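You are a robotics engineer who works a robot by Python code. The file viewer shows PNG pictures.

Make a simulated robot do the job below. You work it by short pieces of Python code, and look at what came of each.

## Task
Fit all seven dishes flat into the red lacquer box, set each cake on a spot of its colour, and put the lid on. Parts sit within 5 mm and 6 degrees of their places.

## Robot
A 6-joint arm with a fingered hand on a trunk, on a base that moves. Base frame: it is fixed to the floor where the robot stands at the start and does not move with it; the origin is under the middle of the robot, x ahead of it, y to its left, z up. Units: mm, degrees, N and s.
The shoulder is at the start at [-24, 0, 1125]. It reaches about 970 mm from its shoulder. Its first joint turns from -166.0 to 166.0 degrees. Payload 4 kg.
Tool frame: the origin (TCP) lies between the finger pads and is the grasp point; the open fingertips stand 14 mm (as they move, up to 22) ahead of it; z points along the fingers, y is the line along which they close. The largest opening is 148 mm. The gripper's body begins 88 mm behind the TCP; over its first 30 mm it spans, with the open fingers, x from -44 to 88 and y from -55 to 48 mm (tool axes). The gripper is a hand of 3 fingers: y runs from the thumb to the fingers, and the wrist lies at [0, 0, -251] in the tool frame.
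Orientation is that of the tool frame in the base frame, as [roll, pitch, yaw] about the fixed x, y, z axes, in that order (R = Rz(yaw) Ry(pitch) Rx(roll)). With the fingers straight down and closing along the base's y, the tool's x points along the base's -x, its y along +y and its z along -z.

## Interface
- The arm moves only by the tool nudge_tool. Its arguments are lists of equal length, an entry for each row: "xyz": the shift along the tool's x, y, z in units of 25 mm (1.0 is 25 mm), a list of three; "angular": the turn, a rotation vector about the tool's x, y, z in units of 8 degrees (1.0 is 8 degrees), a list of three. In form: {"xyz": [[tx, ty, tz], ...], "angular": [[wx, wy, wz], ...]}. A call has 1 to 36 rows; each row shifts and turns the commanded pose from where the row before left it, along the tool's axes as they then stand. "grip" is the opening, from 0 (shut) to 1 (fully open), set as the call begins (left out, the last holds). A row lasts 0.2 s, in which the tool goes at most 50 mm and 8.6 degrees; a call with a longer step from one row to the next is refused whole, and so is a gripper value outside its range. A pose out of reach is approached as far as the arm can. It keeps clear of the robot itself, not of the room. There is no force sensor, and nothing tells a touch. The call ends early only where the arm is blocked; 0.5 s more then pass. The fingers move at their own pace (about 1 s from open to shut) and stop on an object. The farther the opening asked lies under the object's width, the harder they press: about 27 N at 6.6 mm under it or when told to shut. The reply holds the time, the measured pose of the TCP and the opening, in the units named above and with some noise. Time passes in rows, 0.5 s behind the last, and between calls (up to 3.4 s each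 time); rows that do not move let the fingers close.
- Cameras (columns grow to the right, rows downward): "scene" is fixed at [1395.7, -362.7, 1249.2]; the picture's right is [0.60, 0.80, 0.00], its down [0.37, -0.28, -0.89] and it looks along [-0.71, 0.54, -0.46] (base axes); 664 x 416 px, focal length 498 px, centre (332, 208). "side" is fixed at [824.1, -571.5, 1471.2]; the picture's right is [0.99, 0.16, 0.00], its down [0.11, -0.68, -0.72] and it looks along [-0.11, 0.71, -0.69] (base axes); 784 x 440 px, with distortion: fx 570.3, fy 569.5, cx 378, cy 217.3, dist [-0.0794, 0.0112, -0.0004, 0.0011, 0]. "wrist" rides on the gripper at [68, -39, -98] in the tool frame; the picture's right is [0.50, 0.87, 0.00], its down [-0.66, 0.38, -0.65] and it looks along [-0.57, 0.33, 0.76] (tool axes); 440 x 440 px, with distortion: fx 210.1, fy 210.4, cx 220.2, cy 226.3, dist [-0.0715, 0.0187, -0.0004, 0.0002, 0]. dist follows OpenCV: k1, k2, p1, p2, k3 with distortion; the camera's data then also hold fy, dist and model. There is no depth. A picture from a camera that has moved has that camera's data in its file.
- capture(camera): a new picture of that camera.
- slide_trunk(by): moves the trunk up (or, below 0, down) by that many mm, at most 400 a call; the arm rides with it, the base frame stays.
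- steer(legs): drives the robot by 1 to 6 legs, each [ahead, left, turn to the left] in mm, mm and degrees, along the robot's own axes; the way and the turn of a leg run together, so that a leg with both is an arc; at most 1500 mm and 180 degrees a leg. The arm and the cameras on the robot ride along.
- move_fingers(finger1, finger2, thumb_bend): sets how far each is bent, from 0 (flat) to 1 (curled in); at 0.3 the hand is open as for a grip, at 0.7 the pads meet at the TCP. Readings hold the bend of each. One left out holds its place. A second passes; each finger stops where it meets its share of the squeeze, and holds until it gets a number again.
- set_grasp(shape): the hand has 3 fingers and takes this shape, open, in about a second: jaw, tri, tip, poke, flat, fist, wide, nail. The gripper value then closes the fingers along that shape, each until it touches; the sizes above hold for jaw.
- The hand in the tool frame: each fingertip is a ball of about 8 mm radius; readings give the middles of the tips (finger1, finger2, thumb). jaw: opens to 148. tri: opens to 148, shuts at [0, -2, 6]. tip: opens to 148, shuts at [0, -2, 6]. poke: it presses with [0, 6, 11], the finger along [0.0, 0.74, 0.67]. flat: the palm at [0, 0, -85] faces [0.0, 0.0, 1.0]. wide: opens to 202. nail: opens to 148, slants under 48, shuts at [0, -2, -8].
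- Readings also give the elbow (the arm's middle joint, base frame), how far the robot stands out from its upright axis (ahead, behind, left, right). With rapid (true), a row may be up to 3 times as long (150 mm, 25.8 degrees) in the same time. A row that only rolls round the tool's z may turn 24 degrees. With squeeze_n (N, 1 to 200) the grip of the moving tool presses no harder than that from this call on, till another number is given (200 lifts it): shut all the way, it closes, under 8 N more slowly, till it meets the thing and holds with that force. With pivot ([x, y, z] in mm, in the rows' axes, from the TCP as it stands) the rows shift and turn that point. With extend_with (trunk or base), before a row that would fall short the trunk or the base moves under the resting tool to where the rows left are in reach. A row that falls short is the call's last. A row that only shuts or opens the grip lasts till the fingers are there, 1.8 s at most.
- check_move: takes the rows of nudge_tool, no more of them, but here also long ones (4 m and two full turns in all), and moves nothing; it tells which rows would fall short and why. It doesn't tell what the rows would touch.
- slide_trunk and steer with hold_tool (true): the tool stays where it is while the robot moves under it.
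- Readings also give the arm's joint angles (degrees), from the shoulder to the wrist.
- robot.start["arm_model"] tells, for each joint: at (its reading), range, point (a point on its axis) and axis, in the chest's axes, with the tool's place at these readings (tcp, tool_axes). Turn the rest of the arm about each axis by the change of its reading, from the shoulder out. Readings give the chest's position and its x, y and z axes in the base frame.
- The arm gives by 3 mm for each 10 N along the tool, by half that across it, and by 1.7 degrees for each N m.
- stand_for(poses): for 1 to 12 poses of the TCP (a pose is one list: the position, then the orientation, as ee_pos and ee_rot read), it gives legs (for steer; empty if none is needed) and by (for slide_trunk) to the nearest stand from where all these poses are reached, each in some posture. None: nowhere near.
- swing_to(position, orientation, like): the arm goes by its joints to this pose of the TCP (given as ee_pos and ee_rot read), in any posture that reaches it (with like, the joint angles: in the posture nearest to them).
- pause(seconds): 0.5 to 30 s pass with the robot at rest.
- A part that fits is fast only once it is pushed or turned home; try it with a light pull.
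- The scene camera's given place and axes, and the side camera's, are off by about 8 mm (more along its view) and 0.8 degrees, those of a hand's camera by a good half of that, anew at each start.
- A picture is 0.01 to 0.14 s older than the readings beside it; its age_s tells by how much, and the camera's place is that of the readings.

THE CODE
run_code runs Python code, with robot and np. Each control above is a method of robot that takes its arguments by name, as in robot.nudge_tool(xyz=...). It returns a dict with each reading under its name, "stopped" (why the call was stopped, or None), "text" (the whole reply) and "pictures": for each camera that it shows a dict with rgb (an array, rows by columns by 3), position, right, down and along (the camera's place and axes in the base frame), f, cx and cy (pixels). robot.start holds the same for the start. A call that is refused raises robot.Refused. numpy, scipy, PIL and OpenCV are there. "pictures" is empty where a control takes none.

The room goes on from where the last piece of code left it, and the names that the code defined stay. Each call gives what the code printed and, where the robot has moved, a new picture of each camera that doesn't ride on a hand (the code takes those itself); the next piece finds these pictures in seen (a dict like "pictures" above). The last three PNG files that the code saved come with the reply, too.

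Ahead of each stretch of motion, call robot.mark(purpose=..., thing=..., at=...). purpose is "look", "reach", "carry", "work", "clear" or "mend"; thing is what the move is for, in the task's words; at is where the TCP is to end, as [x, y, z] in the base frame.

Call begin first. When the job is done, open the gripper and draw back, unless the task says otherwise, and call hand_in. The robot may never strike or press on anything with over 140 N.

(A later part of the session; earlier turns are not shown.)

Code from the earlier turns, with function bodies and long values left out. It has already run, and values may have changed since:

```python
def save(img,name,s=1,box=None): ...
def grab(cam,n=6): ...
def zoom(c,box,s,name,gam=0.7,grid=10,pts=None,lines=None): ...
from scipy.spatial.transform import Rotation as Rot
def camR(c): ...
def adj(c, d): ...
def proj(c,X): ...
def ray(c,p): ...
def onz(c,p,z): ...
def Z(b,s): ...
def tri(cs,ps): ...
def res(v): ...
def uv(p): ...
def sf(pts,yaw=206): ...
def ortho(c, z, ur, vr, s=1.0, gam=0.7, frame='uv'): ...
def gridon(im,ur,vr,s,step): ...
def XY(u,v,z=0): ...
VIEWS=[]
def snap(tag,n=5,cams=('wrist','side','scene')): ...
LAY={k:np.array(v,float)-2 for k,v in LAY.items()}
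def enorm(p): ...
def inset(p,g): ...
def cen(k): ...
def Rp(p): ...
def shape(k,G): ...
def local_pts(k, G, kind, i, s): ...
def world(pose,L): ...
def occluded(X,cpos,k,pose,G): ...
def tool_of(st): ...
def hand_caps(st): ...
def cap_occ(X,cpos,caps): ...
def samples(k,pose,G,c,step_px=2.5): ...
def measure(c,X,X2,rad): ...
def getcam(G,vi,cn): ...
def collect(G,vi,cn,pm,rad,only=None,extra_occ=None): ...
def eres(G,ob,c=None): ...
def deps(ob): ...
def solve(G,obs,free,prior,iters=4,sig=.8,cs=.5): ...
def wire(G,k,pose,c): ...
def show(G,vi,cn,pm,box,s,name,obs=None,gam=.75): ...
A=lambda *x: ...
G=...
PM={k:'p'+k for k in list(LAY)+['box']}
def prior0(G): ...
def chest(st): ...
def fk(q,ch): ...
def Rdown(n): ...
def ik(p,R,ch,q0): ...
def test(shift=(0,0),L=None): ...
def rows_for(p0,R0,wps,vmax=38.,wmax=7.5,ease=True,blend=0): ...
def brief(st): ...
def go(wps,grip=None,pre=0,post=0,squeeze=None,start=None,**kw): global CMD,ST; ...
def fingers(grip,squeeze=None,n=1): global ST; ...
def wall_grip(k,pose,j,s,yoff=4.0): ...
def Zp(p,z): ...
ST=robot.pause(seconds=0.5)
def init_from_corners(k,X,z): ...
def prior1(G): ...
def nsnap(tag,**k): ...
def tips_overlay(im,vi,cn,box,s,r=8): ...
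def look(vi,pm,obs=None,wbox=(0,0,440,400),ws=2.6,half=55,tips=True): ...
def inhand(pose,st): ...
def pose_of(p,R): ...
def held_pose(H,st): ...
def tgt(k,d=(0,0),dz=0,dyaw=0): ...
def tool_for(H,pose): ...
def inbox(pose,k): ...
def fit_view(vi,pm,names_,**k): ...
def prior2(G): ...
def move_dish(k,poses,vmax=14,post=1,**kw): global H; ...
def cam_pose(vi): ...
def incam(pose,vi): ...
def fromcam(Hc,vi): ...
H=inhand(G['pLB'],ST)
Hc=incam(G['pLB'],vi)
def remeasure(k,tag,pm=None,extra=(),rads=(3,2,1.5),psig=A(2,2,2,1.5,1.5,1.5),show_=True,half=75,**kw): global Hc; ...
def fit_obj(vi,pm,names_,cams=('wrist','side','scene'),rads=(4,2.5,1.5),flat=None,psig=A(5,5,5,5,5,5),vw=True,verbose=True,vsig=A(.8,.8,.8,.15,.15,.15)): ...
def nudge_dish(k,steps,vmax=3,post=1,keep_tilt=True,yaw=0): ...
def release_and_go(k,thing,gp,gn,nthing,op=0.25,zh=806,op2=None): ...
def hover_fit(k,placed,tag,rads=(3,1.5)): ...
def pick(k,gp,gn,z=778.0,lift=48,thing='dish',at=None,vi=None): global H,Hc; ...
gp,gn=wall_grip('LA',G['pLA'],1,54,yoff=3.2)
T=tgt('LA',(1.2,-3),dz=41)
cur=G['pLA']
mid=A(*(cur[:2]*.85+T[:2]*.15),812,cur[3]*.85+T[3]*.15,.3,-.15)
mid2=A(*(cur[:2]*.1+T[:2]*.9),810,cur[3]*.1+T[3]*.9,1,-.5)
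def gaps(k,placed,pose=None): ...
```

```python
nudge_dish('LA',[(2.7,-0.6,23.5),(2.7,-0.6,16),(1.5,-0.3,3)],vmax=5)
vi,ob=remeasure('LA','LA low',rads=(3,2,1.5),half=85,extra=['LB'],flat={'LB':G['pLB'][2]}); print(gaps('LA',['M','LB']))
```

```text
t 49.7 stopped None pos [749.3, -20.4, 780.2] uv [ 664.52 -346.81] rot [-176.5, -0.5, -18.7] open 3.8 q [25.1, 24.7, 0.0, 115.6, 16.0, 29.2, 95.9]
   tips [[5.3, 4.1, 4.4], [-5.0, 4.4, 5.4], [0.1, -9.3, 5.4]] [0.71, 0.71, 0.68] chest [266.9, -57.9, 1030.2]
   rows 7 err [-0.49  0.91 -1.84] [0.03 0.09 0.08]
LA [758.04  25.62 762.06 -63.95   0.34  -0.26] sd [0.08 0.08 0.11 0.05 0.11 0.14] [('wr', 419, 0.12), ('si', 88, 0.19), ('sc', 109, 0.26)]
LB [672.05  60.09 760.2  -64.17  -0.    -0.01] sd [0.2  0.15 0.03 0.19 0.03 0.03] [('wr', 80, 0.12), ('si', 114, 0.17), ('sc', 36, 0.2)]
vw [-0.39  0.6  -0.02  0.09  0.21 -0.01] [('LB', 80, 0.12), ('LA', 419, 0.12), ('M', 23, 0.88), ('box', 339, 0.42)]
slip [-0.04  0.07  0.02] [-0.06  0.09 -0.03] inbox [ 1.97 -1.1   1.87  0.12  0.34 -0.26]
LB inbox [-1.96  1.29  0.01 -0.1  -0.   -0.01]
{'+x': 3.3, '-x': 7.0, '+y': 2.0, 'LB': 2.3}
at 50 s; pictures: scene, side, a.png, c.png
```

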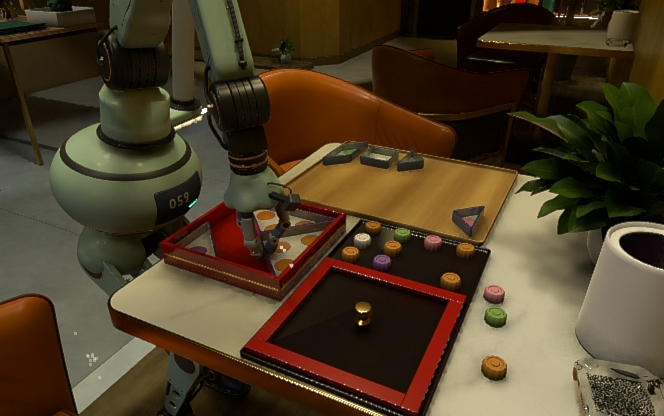

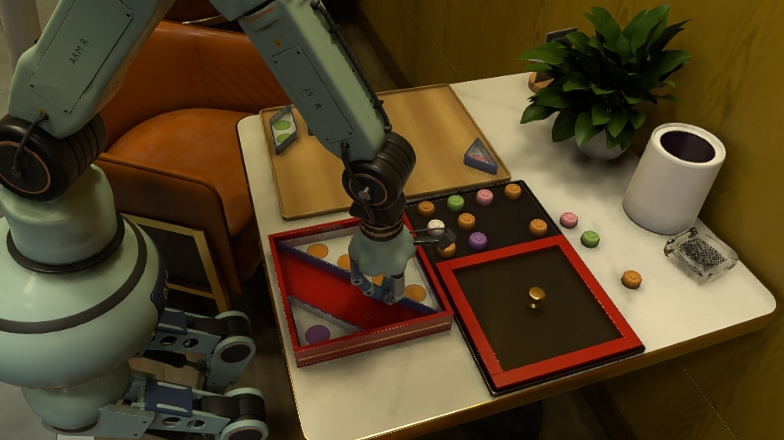

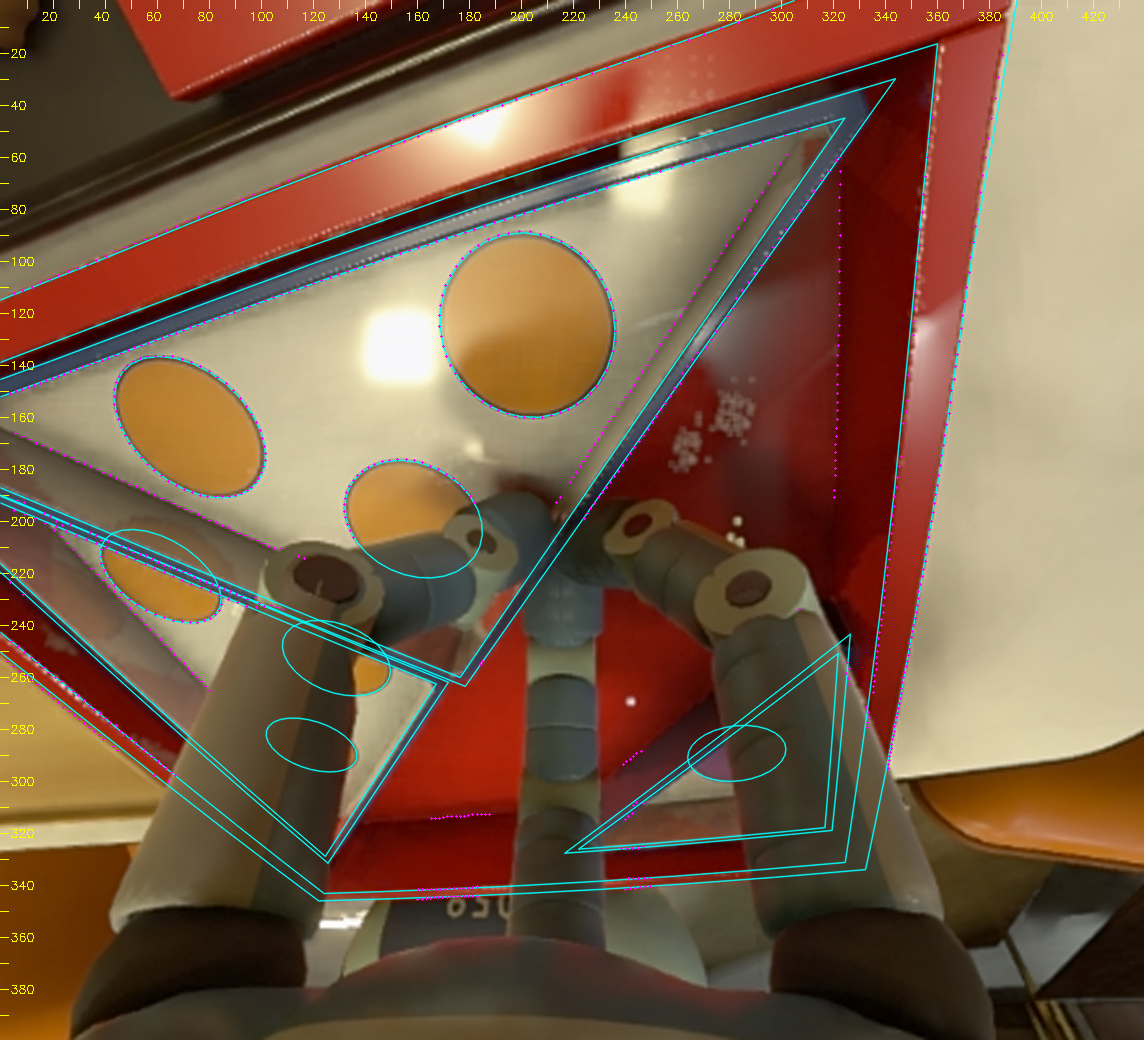

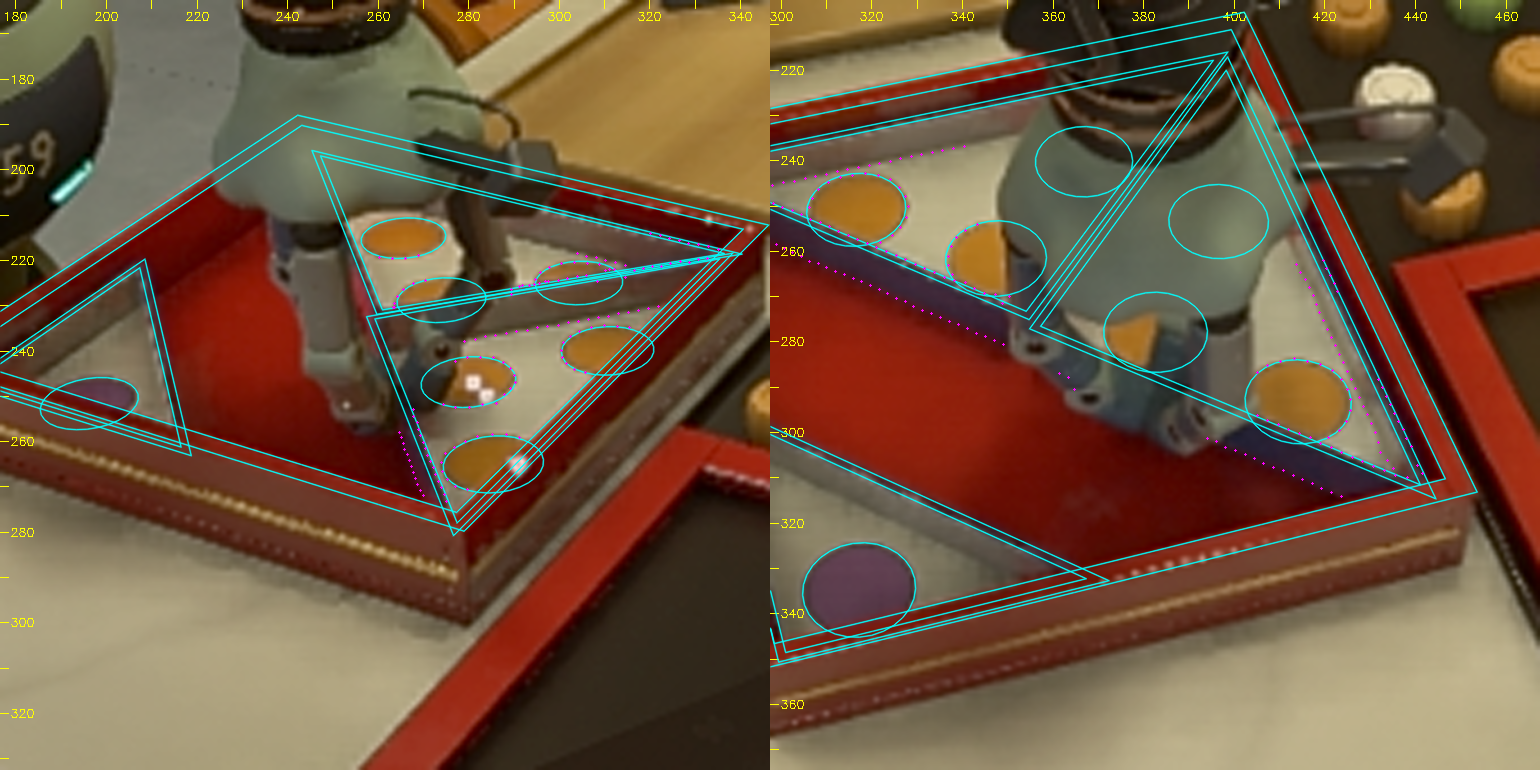

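```python
nudge_dish('LA',[(-1.8,1.4,1.2),(-1.8,1.4,0.2)])
vi,ob=remeasure('LA','LA set',rads=(2,1.5),psig=A(1.5,1.5,1.5,.7,.7,.7),extra=['box','LB'],flat={'box':G['pbox'][2],'LB':G['pLB'][2]},half=85,show_=False); print(gaps('LA',['M','LB']))
```

```text
t 50.6 stopped None pos [749.9, -15.5, 779.0] uv [ 667.21 -342.67] rot [-176.5, -0.6, -18.7] open 3.8 q [24.4, 24.9, 0.0, 115.5, 15.8, 28.9, 96.7]
   tips [[5.3, 4.1, 4.4], [-5.0, 4.4, 5.4], [0.1, -9.3, 5.4]] [0.71, 0.71, 0.68] chest [266.7, -58.0, 1030.2]
   rows 4 err [0.1  0.4  0.47] [-0.03 -0.1   0.12]
LA [759.98  31.41 760.6  -64.29   0.49  -0.1 ] sd [0.12 0.12 0.13 0.07 0.12 0.15] [('wr', 419, 0.11), ('si', 63, 0.4), ('sc', 96, 0.64)]
box [699.9   -0.42 752.29 -64.07  -0.01  -0.02] sd [0.09 0.09 0.03 0.05 0.03 0.03] [('wr', 374, 0.36), ('si', 335, 0.11), ('sc', 419, 0.12)]
LB [673.38  60.26 760.2  -64.33   0.     0.  ] sd [0.23 0.16 0.03 0.18 0.03 0.03] [('wr', 95, 0.4), ('si', 116, 0.14), ('sc', 51, 0.34)]
vw [-0.76 -0.43 -0.02 -0.31  0.03  0.15] [('LB', 95, 0.4), ('LA', 419, 0.11), ('M', 25, 0.55), ('box', 374, 0.36)]
slip [ 0.12  0.05 -0.13] [ 0.12 -0.2  -0.12] inbox [-2.35  3.29  0.41 -0.21  0.49 -0.1 ]
LB inbox [-1.5   2.67  0.01 -0.25  0.    0.  ]
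{'+x': 7.4, '-x': 3.0, '+y': -2.5, 'LB': 1.4}
at 51 s; pictures: scene, side
```

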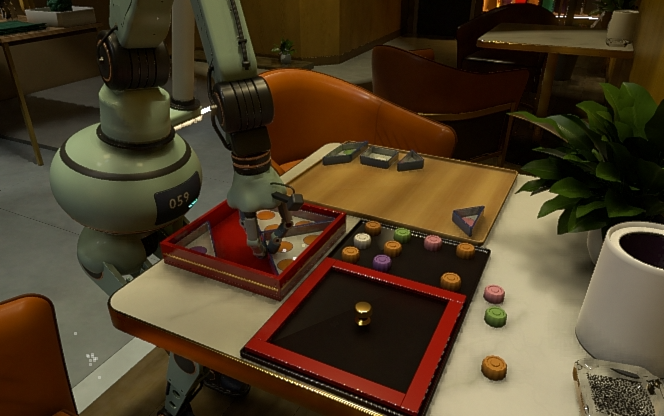

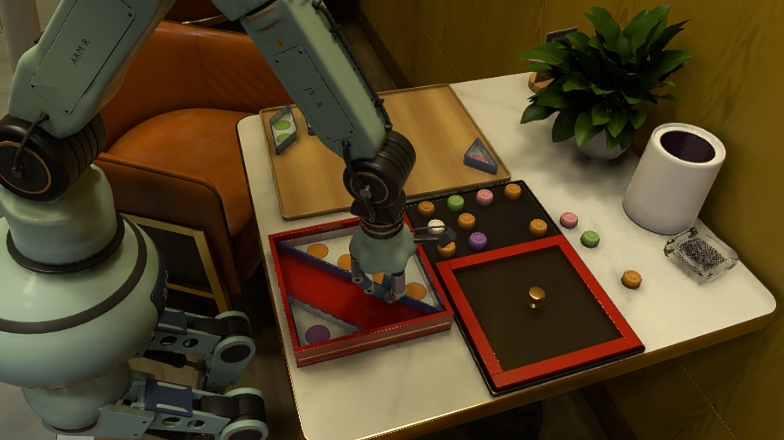

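```python
G['pLA']=tgt('LA',(-1.5,1.2),dz=.5); G['pLB']=tgt('LB',(-1.6,1.4))
ob=fit_obj(vi,PM,['LA','LB','box'],cams=('side','scene'),rads=(3,2.5),vw=False,flat={'box':G['pbox'][2],'LB':G['pLB'][2]},psig=A(2,2,1,1,.5,.5)); print(inbox(G['pLA'],'LA'),inbox(G['pLB'],'LB'))
G['vw%d'%vi][:]=0
ob=fit_obj(vi,PM,[],cams=('wrist',),rads=(4,3,2,1.5),vsig=A(2,2,2,.3,.3,.3))
look(vi,PM,ob,wbox=(0,0,440,400),ws=3,half=75,tips=False)
```

```text
LA [758.2   30.32 761.54 -64.08   0.03   0.43] sd [0.26 0.37 0.32 0.25 0.24 0.36] [('si', 93, 0.19), ('sc', 104, 0.14)]
LB [673.12  59.94 760.19 -64.16  -0.     0.  ] sd [0.29 0.22 0.03 0.24 0.03 0.03] [('si', 139, 0.2), ('sc', 33, 0.24)]
box [700.    -0.3  752.29 -64.09  -0.02  -0.01] sd [0.1  0.1  0.03 0.06 0.03 0.03] [('si', 335, 0.1), ('sc', 419, 0.13)]
vw [-0.76 -0.43 -0.02 -0.31  0.03  0.15] []
[-2.11  1.07  1.36  0.01  0.03  0.43] [-1.27  2.15  0.   -0.07 -0.    0.  ]
vw [-0.96 -0.68 -0.07 -0.41  0.06  0.24] [('LB', 71, 0.5), ('LA', 310, 0.55), ('M', 26, 0.47), ('box', 374, 0.36)]
at 51 s; pictures: a.png, c.png
```

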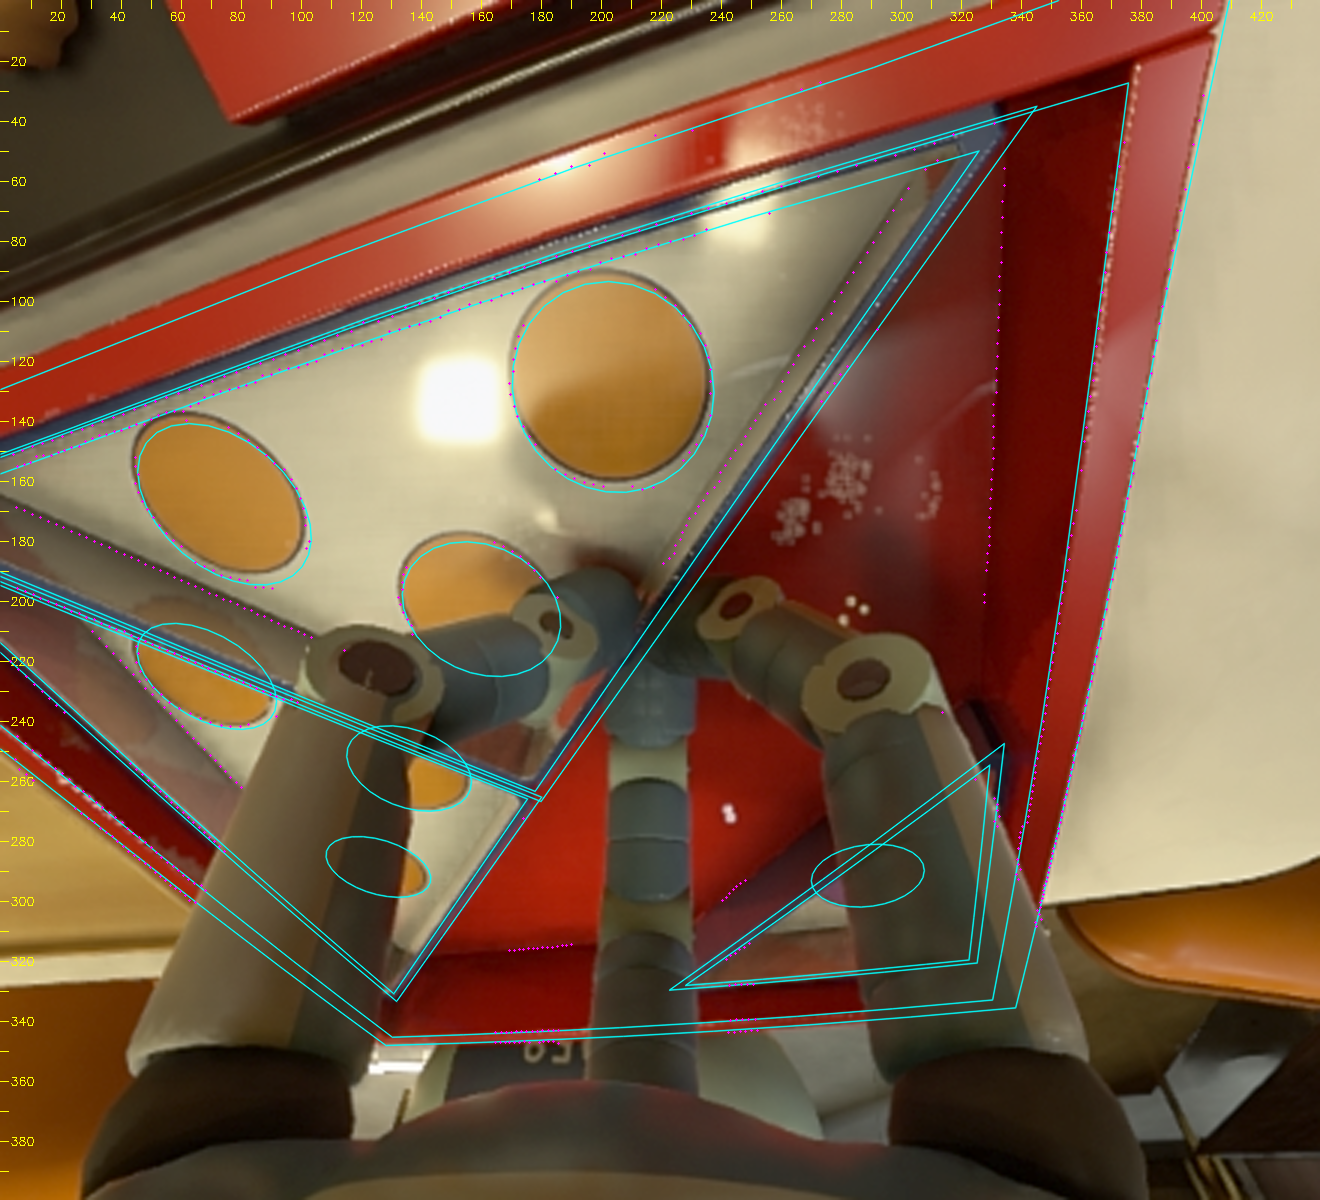

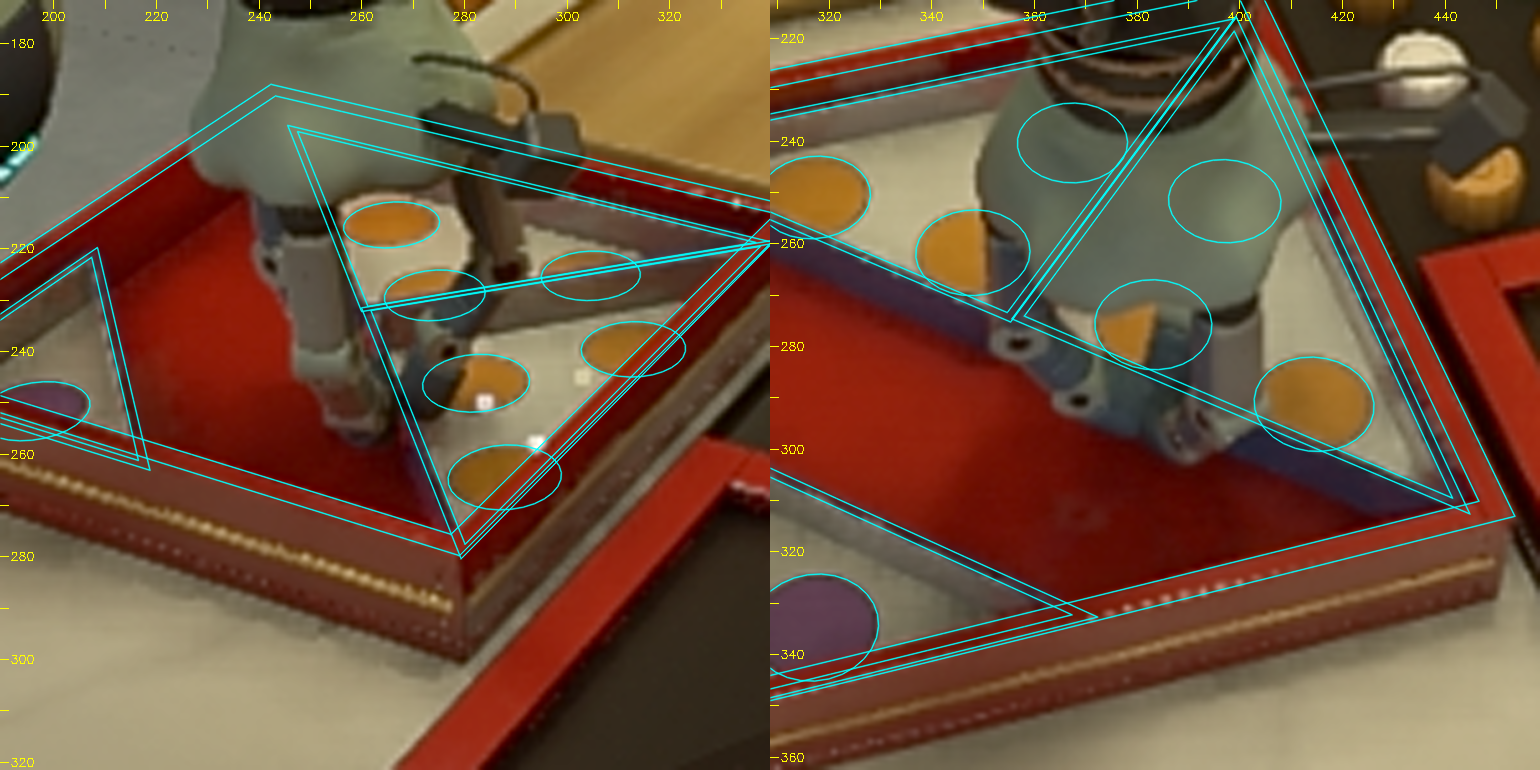

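```python
def tool_cam():
    c=dict(VIEWS[0]['wrist']); p,R=tool_of(VIEWS[0]['state'])
    c['position']=A(68,-39,-98)
    # exact mount from the readings of the first view
    c['position']=R.T@(VIEWS[0]['wrist']['position']-p)
    for k in('right','down','along'): c[k]=R.T@VIEWS[0]['wrist'][k]
    return adj(c,G['calwrist'])
TC=tool_cam(); print(TC['position'])
def onplane(c,px,n,d):
    r=ray(c,np.array(px,float)); return c['position']+r*(d-c['position']@n)/(r@n)
n1=A(.5,-.866,0); r1=A(.866,.5,0)
for nm,th,f1 in (('shut j2',(185,208),(245,201)),('shut j1',(125,222),(288,226)),('.25 j2',(156.5,196),(278,186)),('.25 j1',(90,214.5),(325,216)),('open j2',(63.5,159),(359,157)),('open j1',(50,213),(371,212.5))):
    a=onplane(TC,th,A(1,0,0),8.);b=onplane(TC,f1,n1,8.); print(nm,'thumb r,z',-a[1].round(1),a[2].round(1),'f1',(b@r1).round(1),b[2].round(1))
```

```text
[  73.2   -36.96 -101.88]
shut j2 thumb r,z 21.1 -14.7 f1 24.1 -11.0
shut j1 thumb r,z 43.7 -39.0 f1 40.3 -40.0
.25 j2 thumb r,z 36.4 -14.9 f1 42.3 -11.2
.25 j1 thumb r,z 56.0 -41.8 f1 54.0 -42.3
open j2 thumb r,z 78.6 -16.9 f1 78.1 -17.0
open j1 thumb r,z 66.8 -47.6 f1 67.0 -48.6
at 51 s; pictures: none, as the robot has not moved
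```

```python
FD=np.array([[.866,.5,0],[-.866,.5,0],[0,-1,0]])
def finger_pts(rt):
    rt=np.broadcast_to(rt,3); out=[]
    for d,r in zip(FD,rt):
        a=d*r+[0,0,6];b=d*(r+13.3)+[0,0,-13];c=d*(42+(r-9)*.75)+[0,0,-40.5]
        out.append(np.vstack([np.linspace(a,b,8),np.linspace(b,c,8)[1:]]))
    return np.array(out)
def wall_dist(X,k,pose,skip=()):
    o,n,h,f=shape(k,G); m=(o+n)/2; t=(G['bo'][0]-G['bi'][0]) if k=='box' else G['t'][0]; L=(X-pose[:3])@Rp(pose); best=np.full(X.shape[:-1],1e9)
    for j in range(len(m)):
        if j in skip: continue
        a=m[j];b=m[(j+1)%len(m)]; s=np.clip((L[...,:2]-a)@(b-a)/((b-a)@(b-a)),0,1); d=np.linalg.norm(L[...,:2]-a-s[...,None]*(b-a),axis=-1)-t/2
        best=np.minimum(best,np.hypot(np.maximum(d,0),np.maximum(L[...,2]-h,0)))
    return best
def clear(p,R,rt,objs,skip={}):
    X=p+finger_pts(rt)@R.T; return {k:np.round(wall_dist(X,k,pose,skip.get(k,())).min(1)-8.3,1) for k,pose in objs.items()}
G['pLA']=tgt('LA',(-2.1,1.1)); 
def evalgrip(k,j,s,others,op,z=780):
    T=tgt(k); gp,gn=wall_grip(k,T,j,s,3.2); objs={q:(G['p'+q] if q in('M','LB','LA','box') else tgt(q)) for q in others}; objs[k]=T
    c=clear(Zp(gp,z),Rdown(gn),8+op*74,objs,{k:(j,)}); return round(gn),{q:v.tolist() for q,v in c.items() if v.min()<8}
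for s in(38,44,50):
    for op in(0.02,0.11,0.16): print('SA',s,op,evalgrip('SA',1,s,['box','LB','M'],op))
for s in(38,):
    for op in(0.02,0.11,0.16): print('Q',s,op,evalgrip('Q',2,s,['box','LB','M','LA','SA'],op))
for s in(45,55,65):
    for op in(0.02,0.11,0.16): print('P',s,op,evalgrip('P',3,s,['box','LB','M','LA','Q'],op))
```

```text
SA 38 0.02 (-45, {'box': [30.1, 14.7, 3.6], 'SA': [14.6, 13.1, 5.6]})
SA 38 0.11 (-45, {'box': [36.6, 13.1, -0.4], 'SA': [12.2, 11.4, 1.3]})
SA 38 0.16 (-45, {'box': [40.1, 12.2, -2.5], 'SA': [11.4, 10.7, -0.9]})
SA 44 0.02 (-45, {'box': [34.4, 18.9, 7.4]})
SA 44 0.11 (-45, {'box': [40.8, 17.3, 3.4], 'LB': [6.6, 40.9, 27.0], 'SA': [8.2, 15.6, 5.2]})
SA 44 0.16 (-45, {'box': [44.4, 16.4, 1.1], 'LB': [3.9, 44.1, 27.0], 'SA': [8.0, 14.6, 2.8]})
SA 50 0.02 (-45, {'LB': [6.4, 29.2, 21.0], 'SA': [5.6, 21.5, 13.2]})
SA 50 0.11 (-45, {'box': [45.0, 21.5, 7.3], 'LB': [1.5, 34.9, 21.0], 'SA': [5.0, 19.7, 9.0]})
SA 50 0.16 (-45, {'box': [48.6, 20.6, 5.0], 'LB': [-1.2, 38.1, 21.0], 'SA': [5.0, 18.8, 6.6]})
Q 38 0.02 (-45, {})
Q 38 0.11 (-45, {})
Q 38 0.16 (-45, {})
P 45 0.02 (90, {})
P 45 0.11 (90, {'LA': [30.4, 3.8, 37.6]})
P 45 0.16 (90, {'LA': [31.3, 0.8, 40.2]})
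P 55 0.02 (90, {})
P 55 0.11 (90, {'Q': [7.5, 34.9, 42.1]})
P 55 0.16 (90, {'LA': [38.4, 6.7, 47.3], 'Q': [4.5, 35.8, 44.7]})
P 65 0.02 (90, {'Q': [7.1, 26.1, 30.3]})
P 65 0.11 (90, {'Q': [1.7, 27.8, 35.0], 'P': [14.9, 35.0, 4.6]})
P 65 0.16 (90, {'M': [18.9, 44.8, 6.6], 'Q': [-1.3, 28.8, 37.7], 'P': [14.0, 33.1, 2.2]})
at 51 s; pictures: none, as the robot has not moved
```

```python
def remeasure(k,tag,pm=None,extra=(),rads=(2,1.5),psig=A(1.5,1.5,1.5,1,1,1),show_=True,half=75,first=True,**kw):
    global Hc
    pm=pm or PM; prev=G['vw%d'%(len(VIEWS)-1)].copy(); vi=nsnap(tag); G['vw%d'%vi]=np.r_[prev[:3]*.7,0,0,0]; G['p'+k]=fromcam(Hc,vi)
    if first:
        P0=G['p'+k].copy()
        fit_obj(vi,pm,[k],cams=('side','scene'),rads=(4,3),vw=False,psig=A(1.5,1.5,1.5,.5,.5,.5),verbose=False)
        print('fixed cams: inbox',inbox(G['p'+k],k))
        dlt=G['p'+k][:3]-P0[:3]; G['vw%d'%vi][:3]+=cam_pose(vi)[1].T@dlt; G['p'+k]=fromcam(Hc,vi)
    ob=fit_obj(vi,pm,[k]+list(extra),rads=rads,psig=psig,vsig=A(1.2,1.2,1.2,.15,.15,.15),**kw); Hn=incam(G['p'+k],vi)
    print('slip',Hn[0]-Hc[0],np.degrees(Rot.from_matrix(Hn[1]@Hc[1].T).as_rotvec()),'inbox',inbox(G['p'+k],k)); Hc=Hn
    for e in extra:
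        if e in LAY: print(e,'inbox',inbox(G['p'+e],e))
    if show_: look(vi,pm,ob,wbox=(0,0,440,400),ws=2.6,half=half,tips=False)
    return vi,ob
G['spSA']=A(0,0);G['spSB']=A(0,0)
gp,gn=wall_grip('SA',G['pSA'],1,46,yoff=3.2); print(uv(gp),gn)
release_and_go('LA','second large triangle dish',gp,gn,'small triangle dish',op=0.16)
vi,ob=hover_fit('SA',['M','LB','LA'],'SA hover')
```

```text
[775.04 136.04] -46.26775815968328
t 51.6 stopped None pos [749.0, -14.4, 778.8] uv [ 666.88 -341.28] rot [-176.3, -0.6, -18.6] open 24.5 q [24.5, 24.9, 0.0, 115.6, 16.2, 28.9, 96.3]
   tips [[15.7, 8.9, 5.6], [-16.1, 8.7, 5.2], [0.9, -21.4, 6.5]] [0.65, 0.65, 0.63] chest [266.8, -57.9, 1030.2]
t 55.7 stopped None pos [640.0, 460.4, 806.8] uv [777.05 133.25] rot [-179.7, 0.3, 69.5] open 24.1 q [-30.4, 41.3, 0.0, 75.7, -6.4, 54.1, 80.1]
   tips [[16.8, 9.8, 6.9], [-16.8, 9.9, 4.6], [0.2, -19.9, 5.9]] [0.64, 0.64, 0.63] chest [266.8, -58.0, 1030.2]
   rows 20 err [ 3.03 -1.63  0.8 ] [-0.18  0.39 -0.23]
SA [617.1  476.96 758.19 -65.4   -0.     0.  ] sd [0.15 0.13 0.03 0.19 0.03 0.03] [('wr', 209, 0.15), ('si', 66, 0.22), ('sc', 41, 0.19)]
box [700.05  -0.4  752.29 -64.09  -0.01  -0.02] sd [0.09 0.09 0.03 0.05 0.03 0.03] [('wr', 18, 0.2), ('si', 447, 0.11), ('sc', 505, 0.12)]
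M [ 663.18 -104.93  760.19  -64.02   -0.      0.  ] sd [0.24 0.19 0.03 0.22 0.03 0.03] [('si', 113, 0.13), ('sc', 75, 0.19)]
LB [672.46  59.8  760.19 -64.5   -0.     0.  ] sd [0.18 0.14 0.03 0.16 0.03 0.03] [('si', 236, 0.18), ('sc', 160, 0.23)]
LA [757.92  31.2  760.2  -64.2    0.     0.  ] sd [0.13 0.15 0.03 0.13 0.03 0.03] [('si', 248, 0.14), ('sc', 152, 0.27)]
vw [-0.41 -0.14  0.36  0.03  0.12 -0.  ] [('SA', 209, 0.15), ('SB', 89, 0.32), ('Q', 152, 0.14), ('P', 111, 0.07), ('box', 18, 0.2)]
M inbox [-0.14 -0.79  0.    0.07 -0.    0.  ]
LB inbox [-1.54  1.48  0.01 -0.41 -0.    0.  ]
LA inbox [-3.14  1.19  0.01 -0.11  0.    0.  ]
at 56 s; pictures: scene, side, a.png, c.png
```

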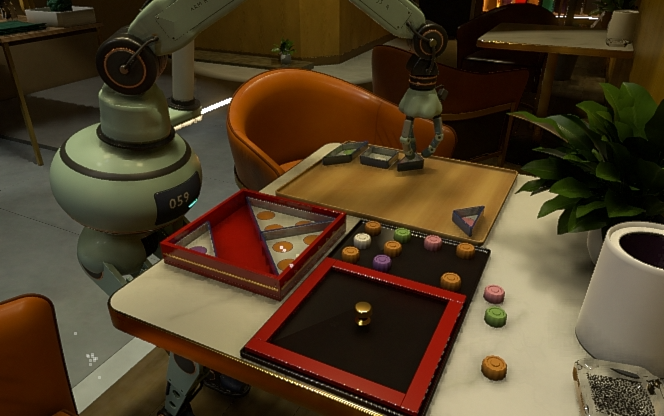

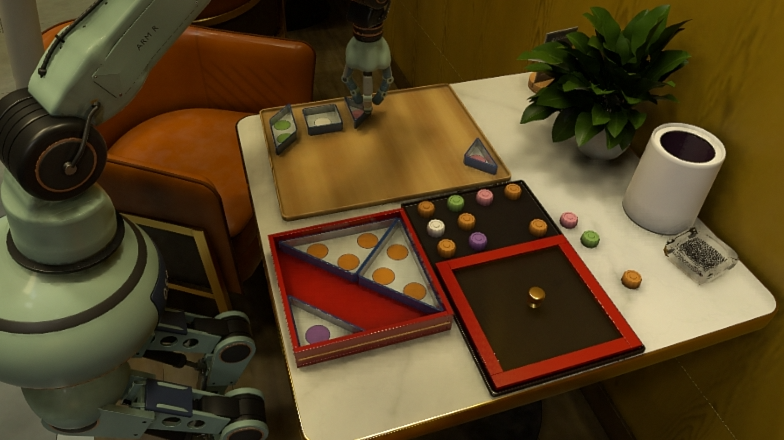

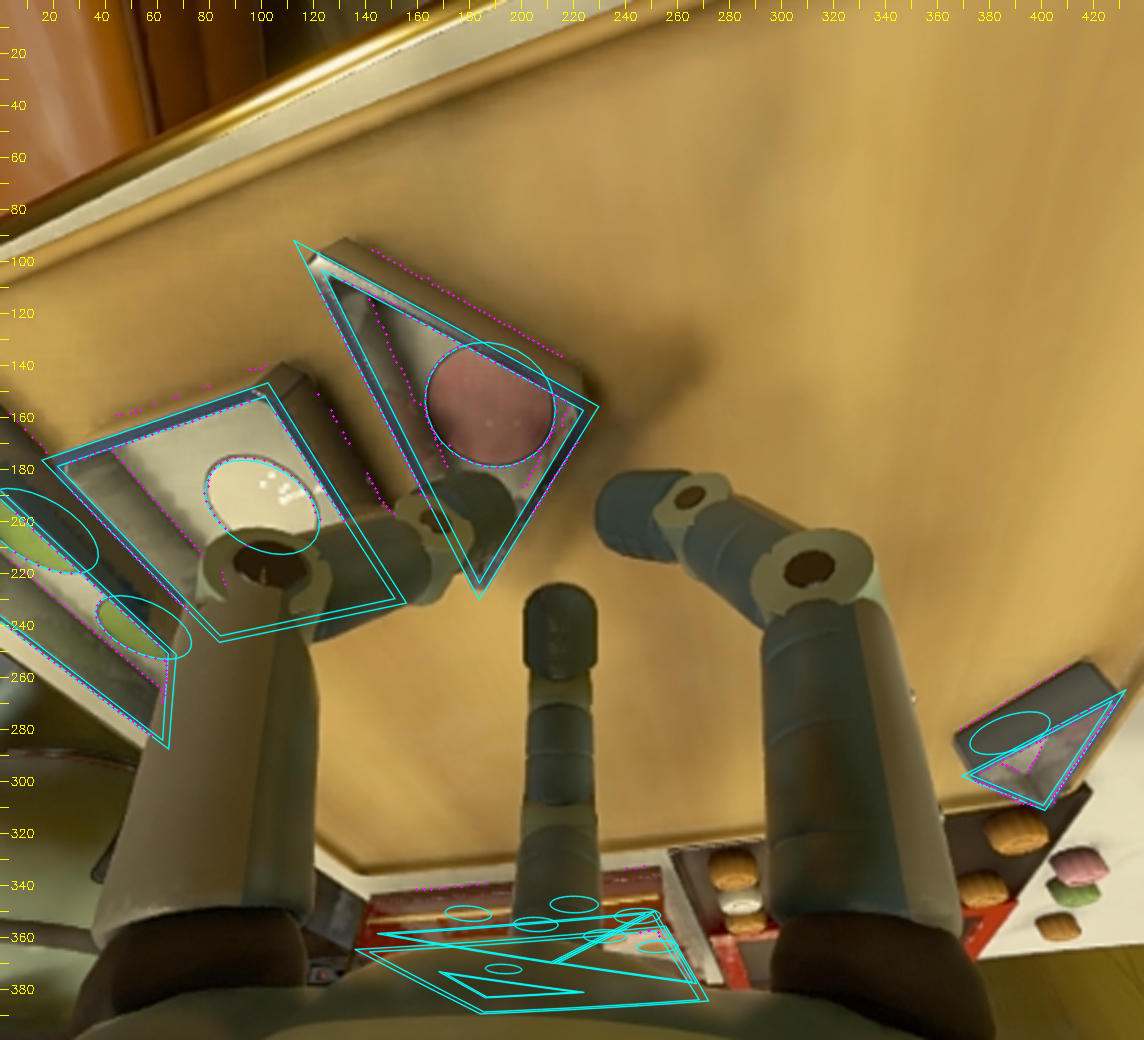

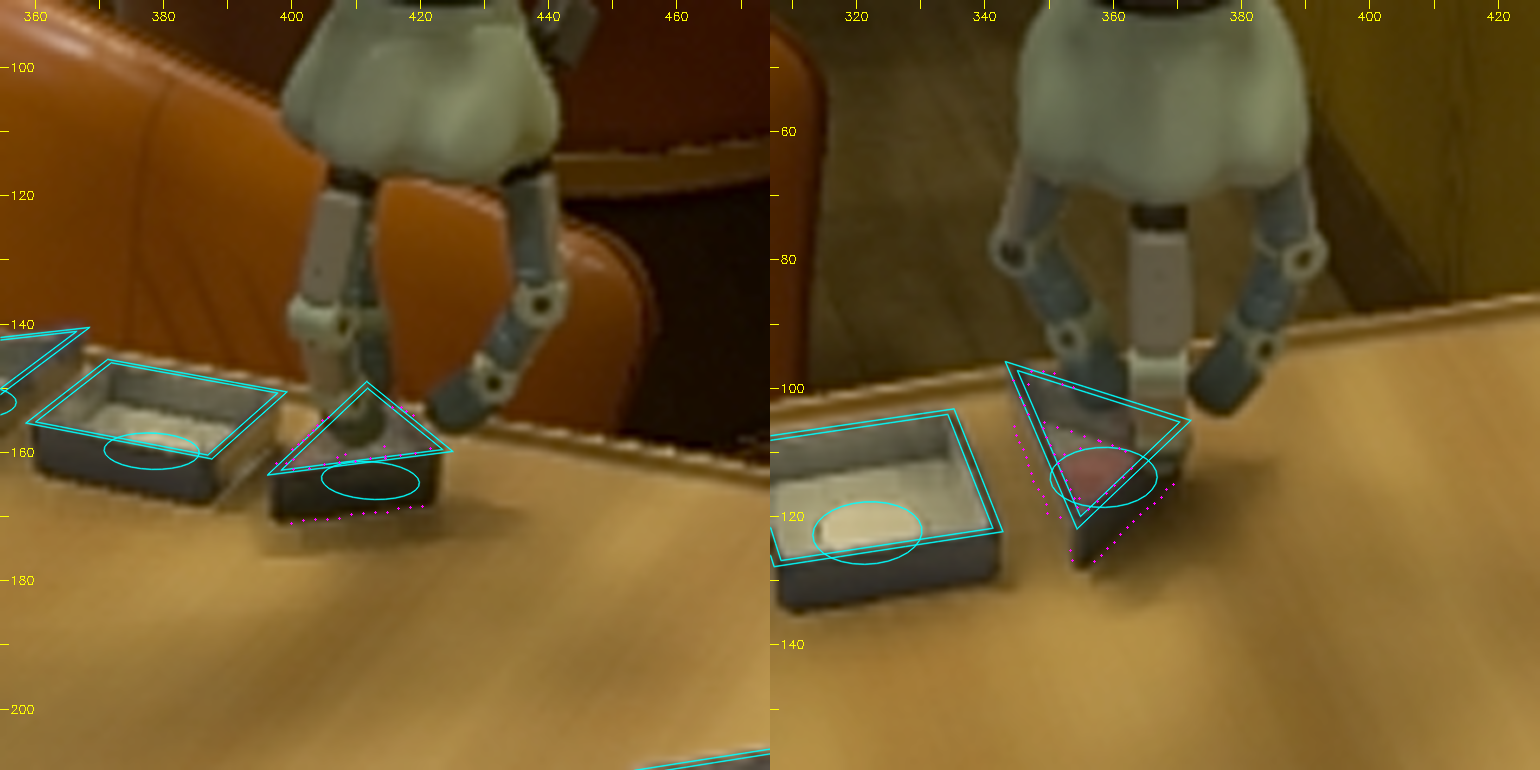

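```python
gp,gn=wall_grip('SA',G['pSA'],1,46,yoff=3.2)
pick('SA',gp,gn,z=778.5,thing='small triangle dish',at=XY(555,-278,780).tolist())
vi,ob=remeasure('SA','SA lifted',rads=(4,2.5,1.5),psig=A(3,3,3,3,3,3),half=55)
```

```text
t 56.8 stopped None pos [636.7, 462.4, 779.9] uv [774.96 136.49] rot [-179.8, -0.2, 69.4] open 24.1 q [-30.5, 43.3, 0.0, 77.0, -6.8, 50.4, 80.8]
   tips [[16.8, 9.8, 6.9], [-16.8, 9.9, 4.6], [0.2, -19.9, 5.9]] [0.64, 0.64, 0.63] chest [266.8, -57.8, 1030.2]
   rows 4 err [-0.23  0.47  1.4 ] [ 0.26  0.12 -0.2 ]
t 58.5 stopped None pos [636.7, 462.4, 780.2] uv [774.96 136.49] rot [-179.8, -0.2, 69.4] open 6.4 q [-30.5, 43.3, 0.0, 77.0, -6.8, 50.4, 80.8]
   tips [[6.3, 3.5, 3.8], [-5.0, 3.3, 5.0], [0.4, -10.0, 4.3]] [0.71, 0.71, 0.68] chest [266.8, -57.8, 1030.2]
SA [616.56 478.07 758.78 -66.47   0.35  -1.05] sd [0.19 0.23 0.29 0.31 0.4  0.6 ] [('wr', 159, 0.19), ('si', 35, 0.38), ('sc', 21, 0.16)]
vw [-1.13  0.21  0.55  0.03  0.05 -0.05] [('SA', 159, 0.19), ('SB', 59, 0.12), ('Q', 174, 0.18), ('P', 105, 0.09), ('box', 10, 0.1)]
t 59.7 stopped None pos [637.6, 462.3, 827.5] uv [775.73 136.01] rot [-179.8, -0.3, 69.5] open 6.2 q [-30.8, 39.3, 0.0, 76.2, -6.4, 55.1, 80.5]
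   tips [[5.5, 3.6, 3.4], [-3.6, 3.0, 4.6], [-0.3, -9.6, 4.6]] [0.71, 0.71, 0.68] chest [266.8, -57.9, 1030.2]
   rows 5 err [ 0.9 -0.1 -0.7] [ 0.09 -0.04  0.1 ]
fixed cams: inbox [-411.76  222.46   46.1    -2.51    0.54   -1.03]
SA [618.23 477.85 807.54 -65.92   0.4   -0.98] sd [0.24 0.18 0.28 0.31 0.33 0.68] [('wr', 170, 0.11), ('si', 49, 0.3), ('sc', 21, 0.37)]
vw [-0.64  1.07 -0.44  0.16  0.05 -0.09] [('LA', 12, 0.55), ('SA', 170, 0.11), ('SB', 93, 0.46), ('Q', 142, 0.3), ('P', 170, 0.1), ('box', 36, 0.37)]
slip [ 0.22  0.71 -0.6 ] [-0.09  0.28 -0.48] inbox [-410.74  222.88   47.36   -1.83    0.4    -0.98]
at 60 s; pictures: scene, side, a.png, c.png
```

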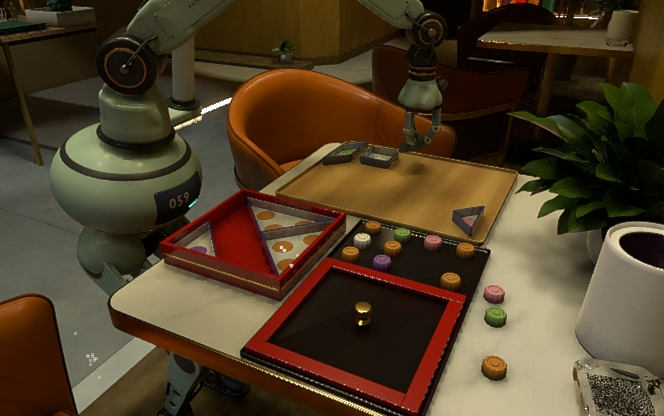

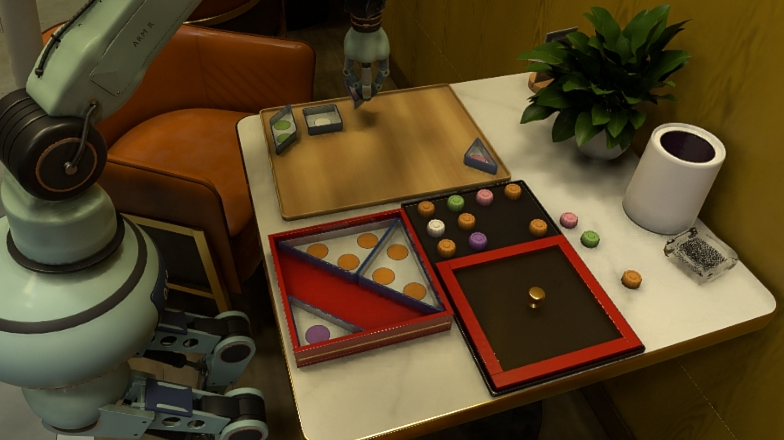

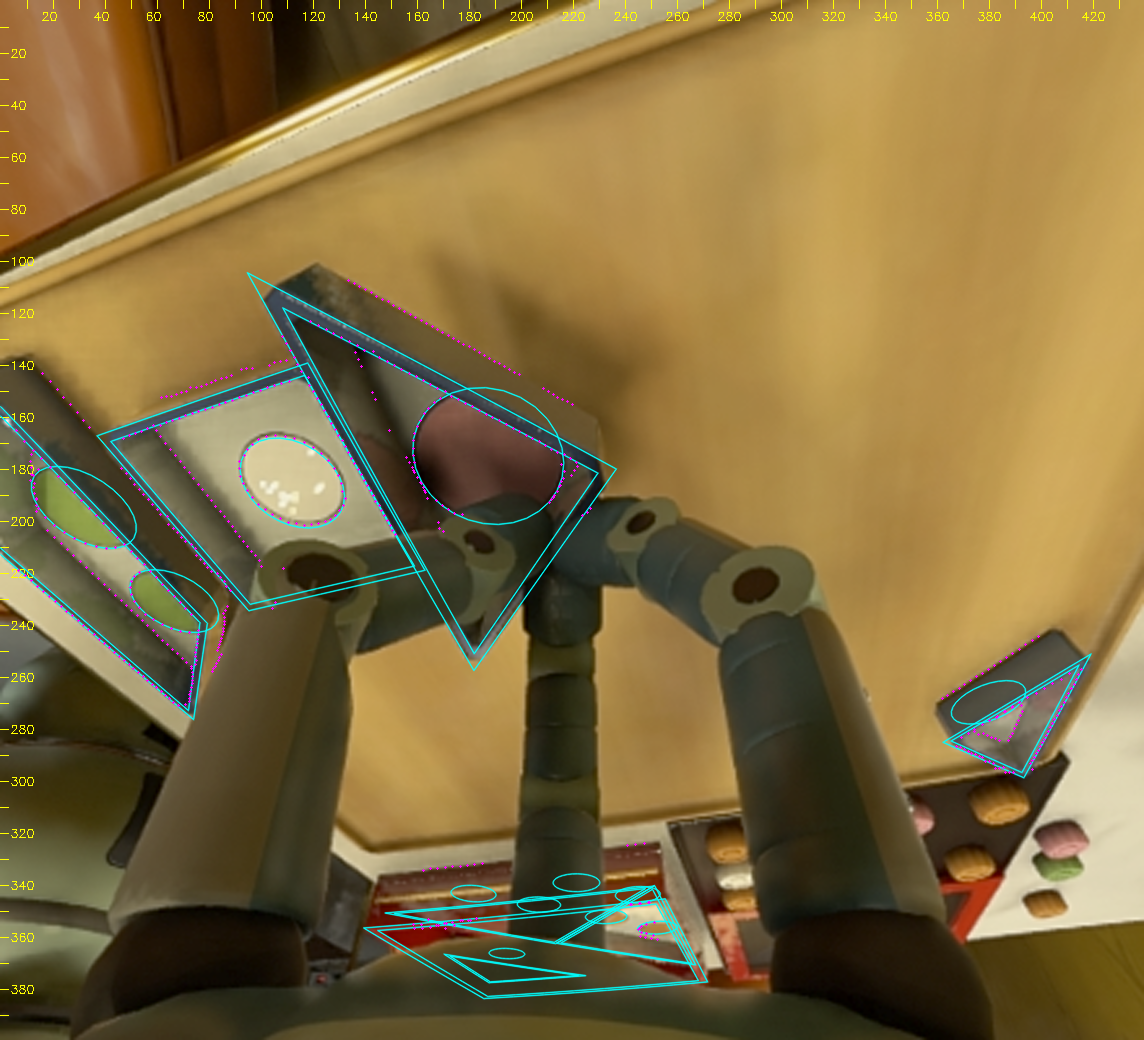

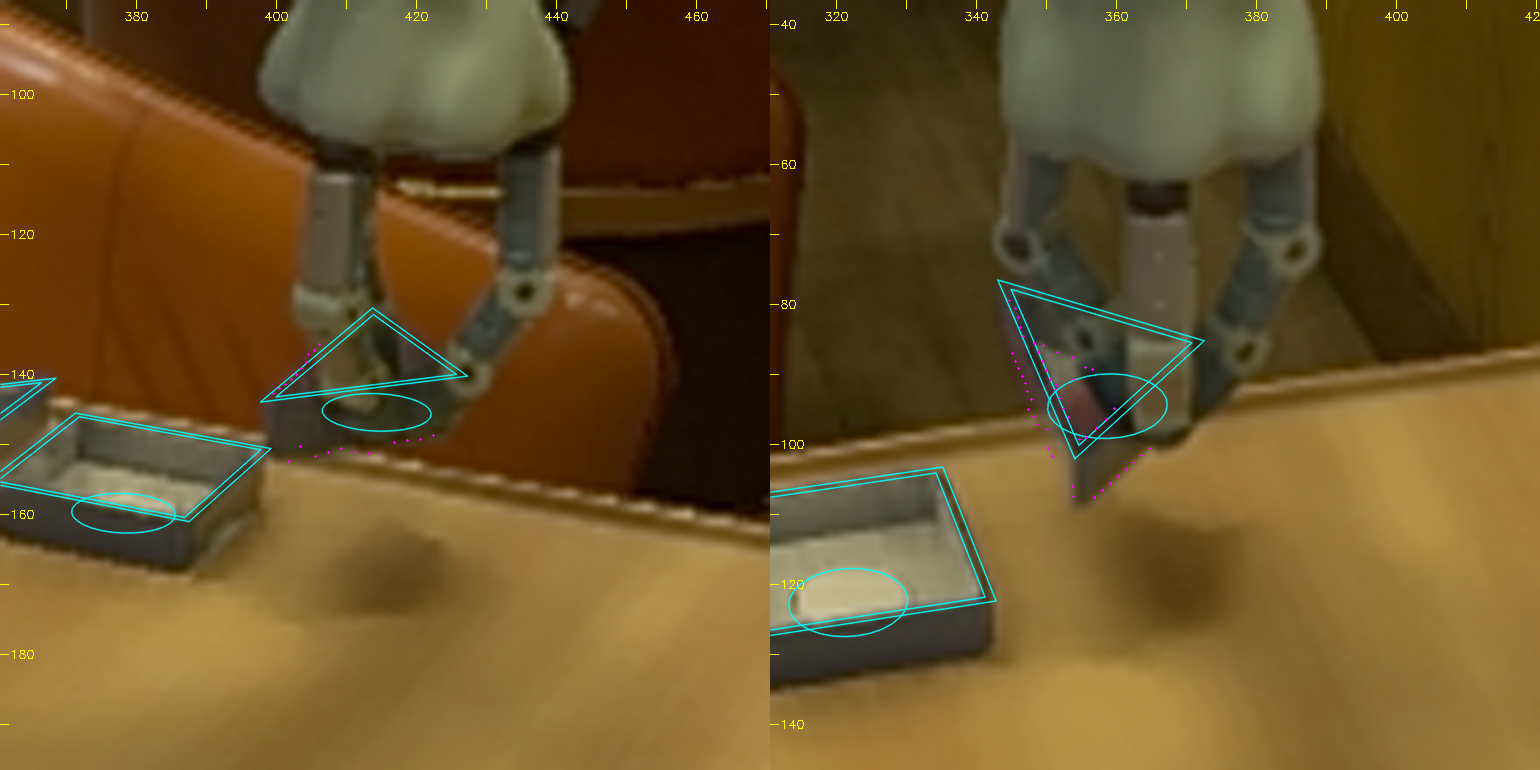

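```python
def carry(k,d,dz=41,tilt=(0,0),zc=812):
    T=tgt(k,d,dz=dz); T[4:]=tilt; cur=G['p'+k].copy(); cur[3]=T[3]+(cur[3]-T[3]+180)%360-180
    mid=A(*(cur[:2]*.85+T[:2]*.15),zc,cur[3]*.85+T[3]*.15,*(cur[4:]*.5)); mid2=A(*(cur[:2]*.1+T[:2]*.9),zc-2,cur[3]*.1+T[3]*.9,*tilt)
    move_dish(k,[mid,mid2,T],vmax=34,wmax=7,post=2)
carry('SA',(3,2.5))
vi,ob=remeasure('SA','SA over box',half=60); print(gaps('SA',['M','LB','LA']))
```

```text
t 63.2 stopped None pos [618.7, -5.2, 821.8] uv [ 553.8  -275.89] rot [-179.0, 0.5, 71.4] open 6.2 q [20.0, 7.6, 0.0, 136.9, 8.2, 26.7, 17.3]
   tips [[5.5, 3.6, 3.4], [-3.6, 3.0, 4.6], [-0.3, -9.6, 4.6]] [0.71, 0.71, 0.68] chest [266.8, -57.8, 1030.2]
   rows 17 err [-2.26  0.18  0.89] [-0.07  0.04  0.07]
fixed cams: inbox [ 3.13 -0.18 42.09 -0.11 -0.05  0.2 ]
SA [598.15   8.22 801.7  -64.14  -0.32  -0.17] sd [0.12 0.14 0.26 0.26 0.29 0.5 ] [('wr', 189, 0.12), ('si', 36, 0.3), ('sc', 25, 0.33)]
vw [-0.9  -0.81  0.54 -0.31 -0.01  0.03] [('LB', 479, 0.25), ('LA', 256, 0.36), ('M', 13, 0.64), ('SA', 189, 0.12), ('box', 174, 0.47)]
slip [ 0.23 -0.   -0.15] [0.11 0.16 0.22] inbox [ 2.92 -0.37 41.52 -0.05 -0.32 -0.17]
{'-x': 8.0, '-y': 0.7, 'M': 6.4, 'LB': 6.3}
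at 63 s; pictures: scene, side, a.png, c.png
```

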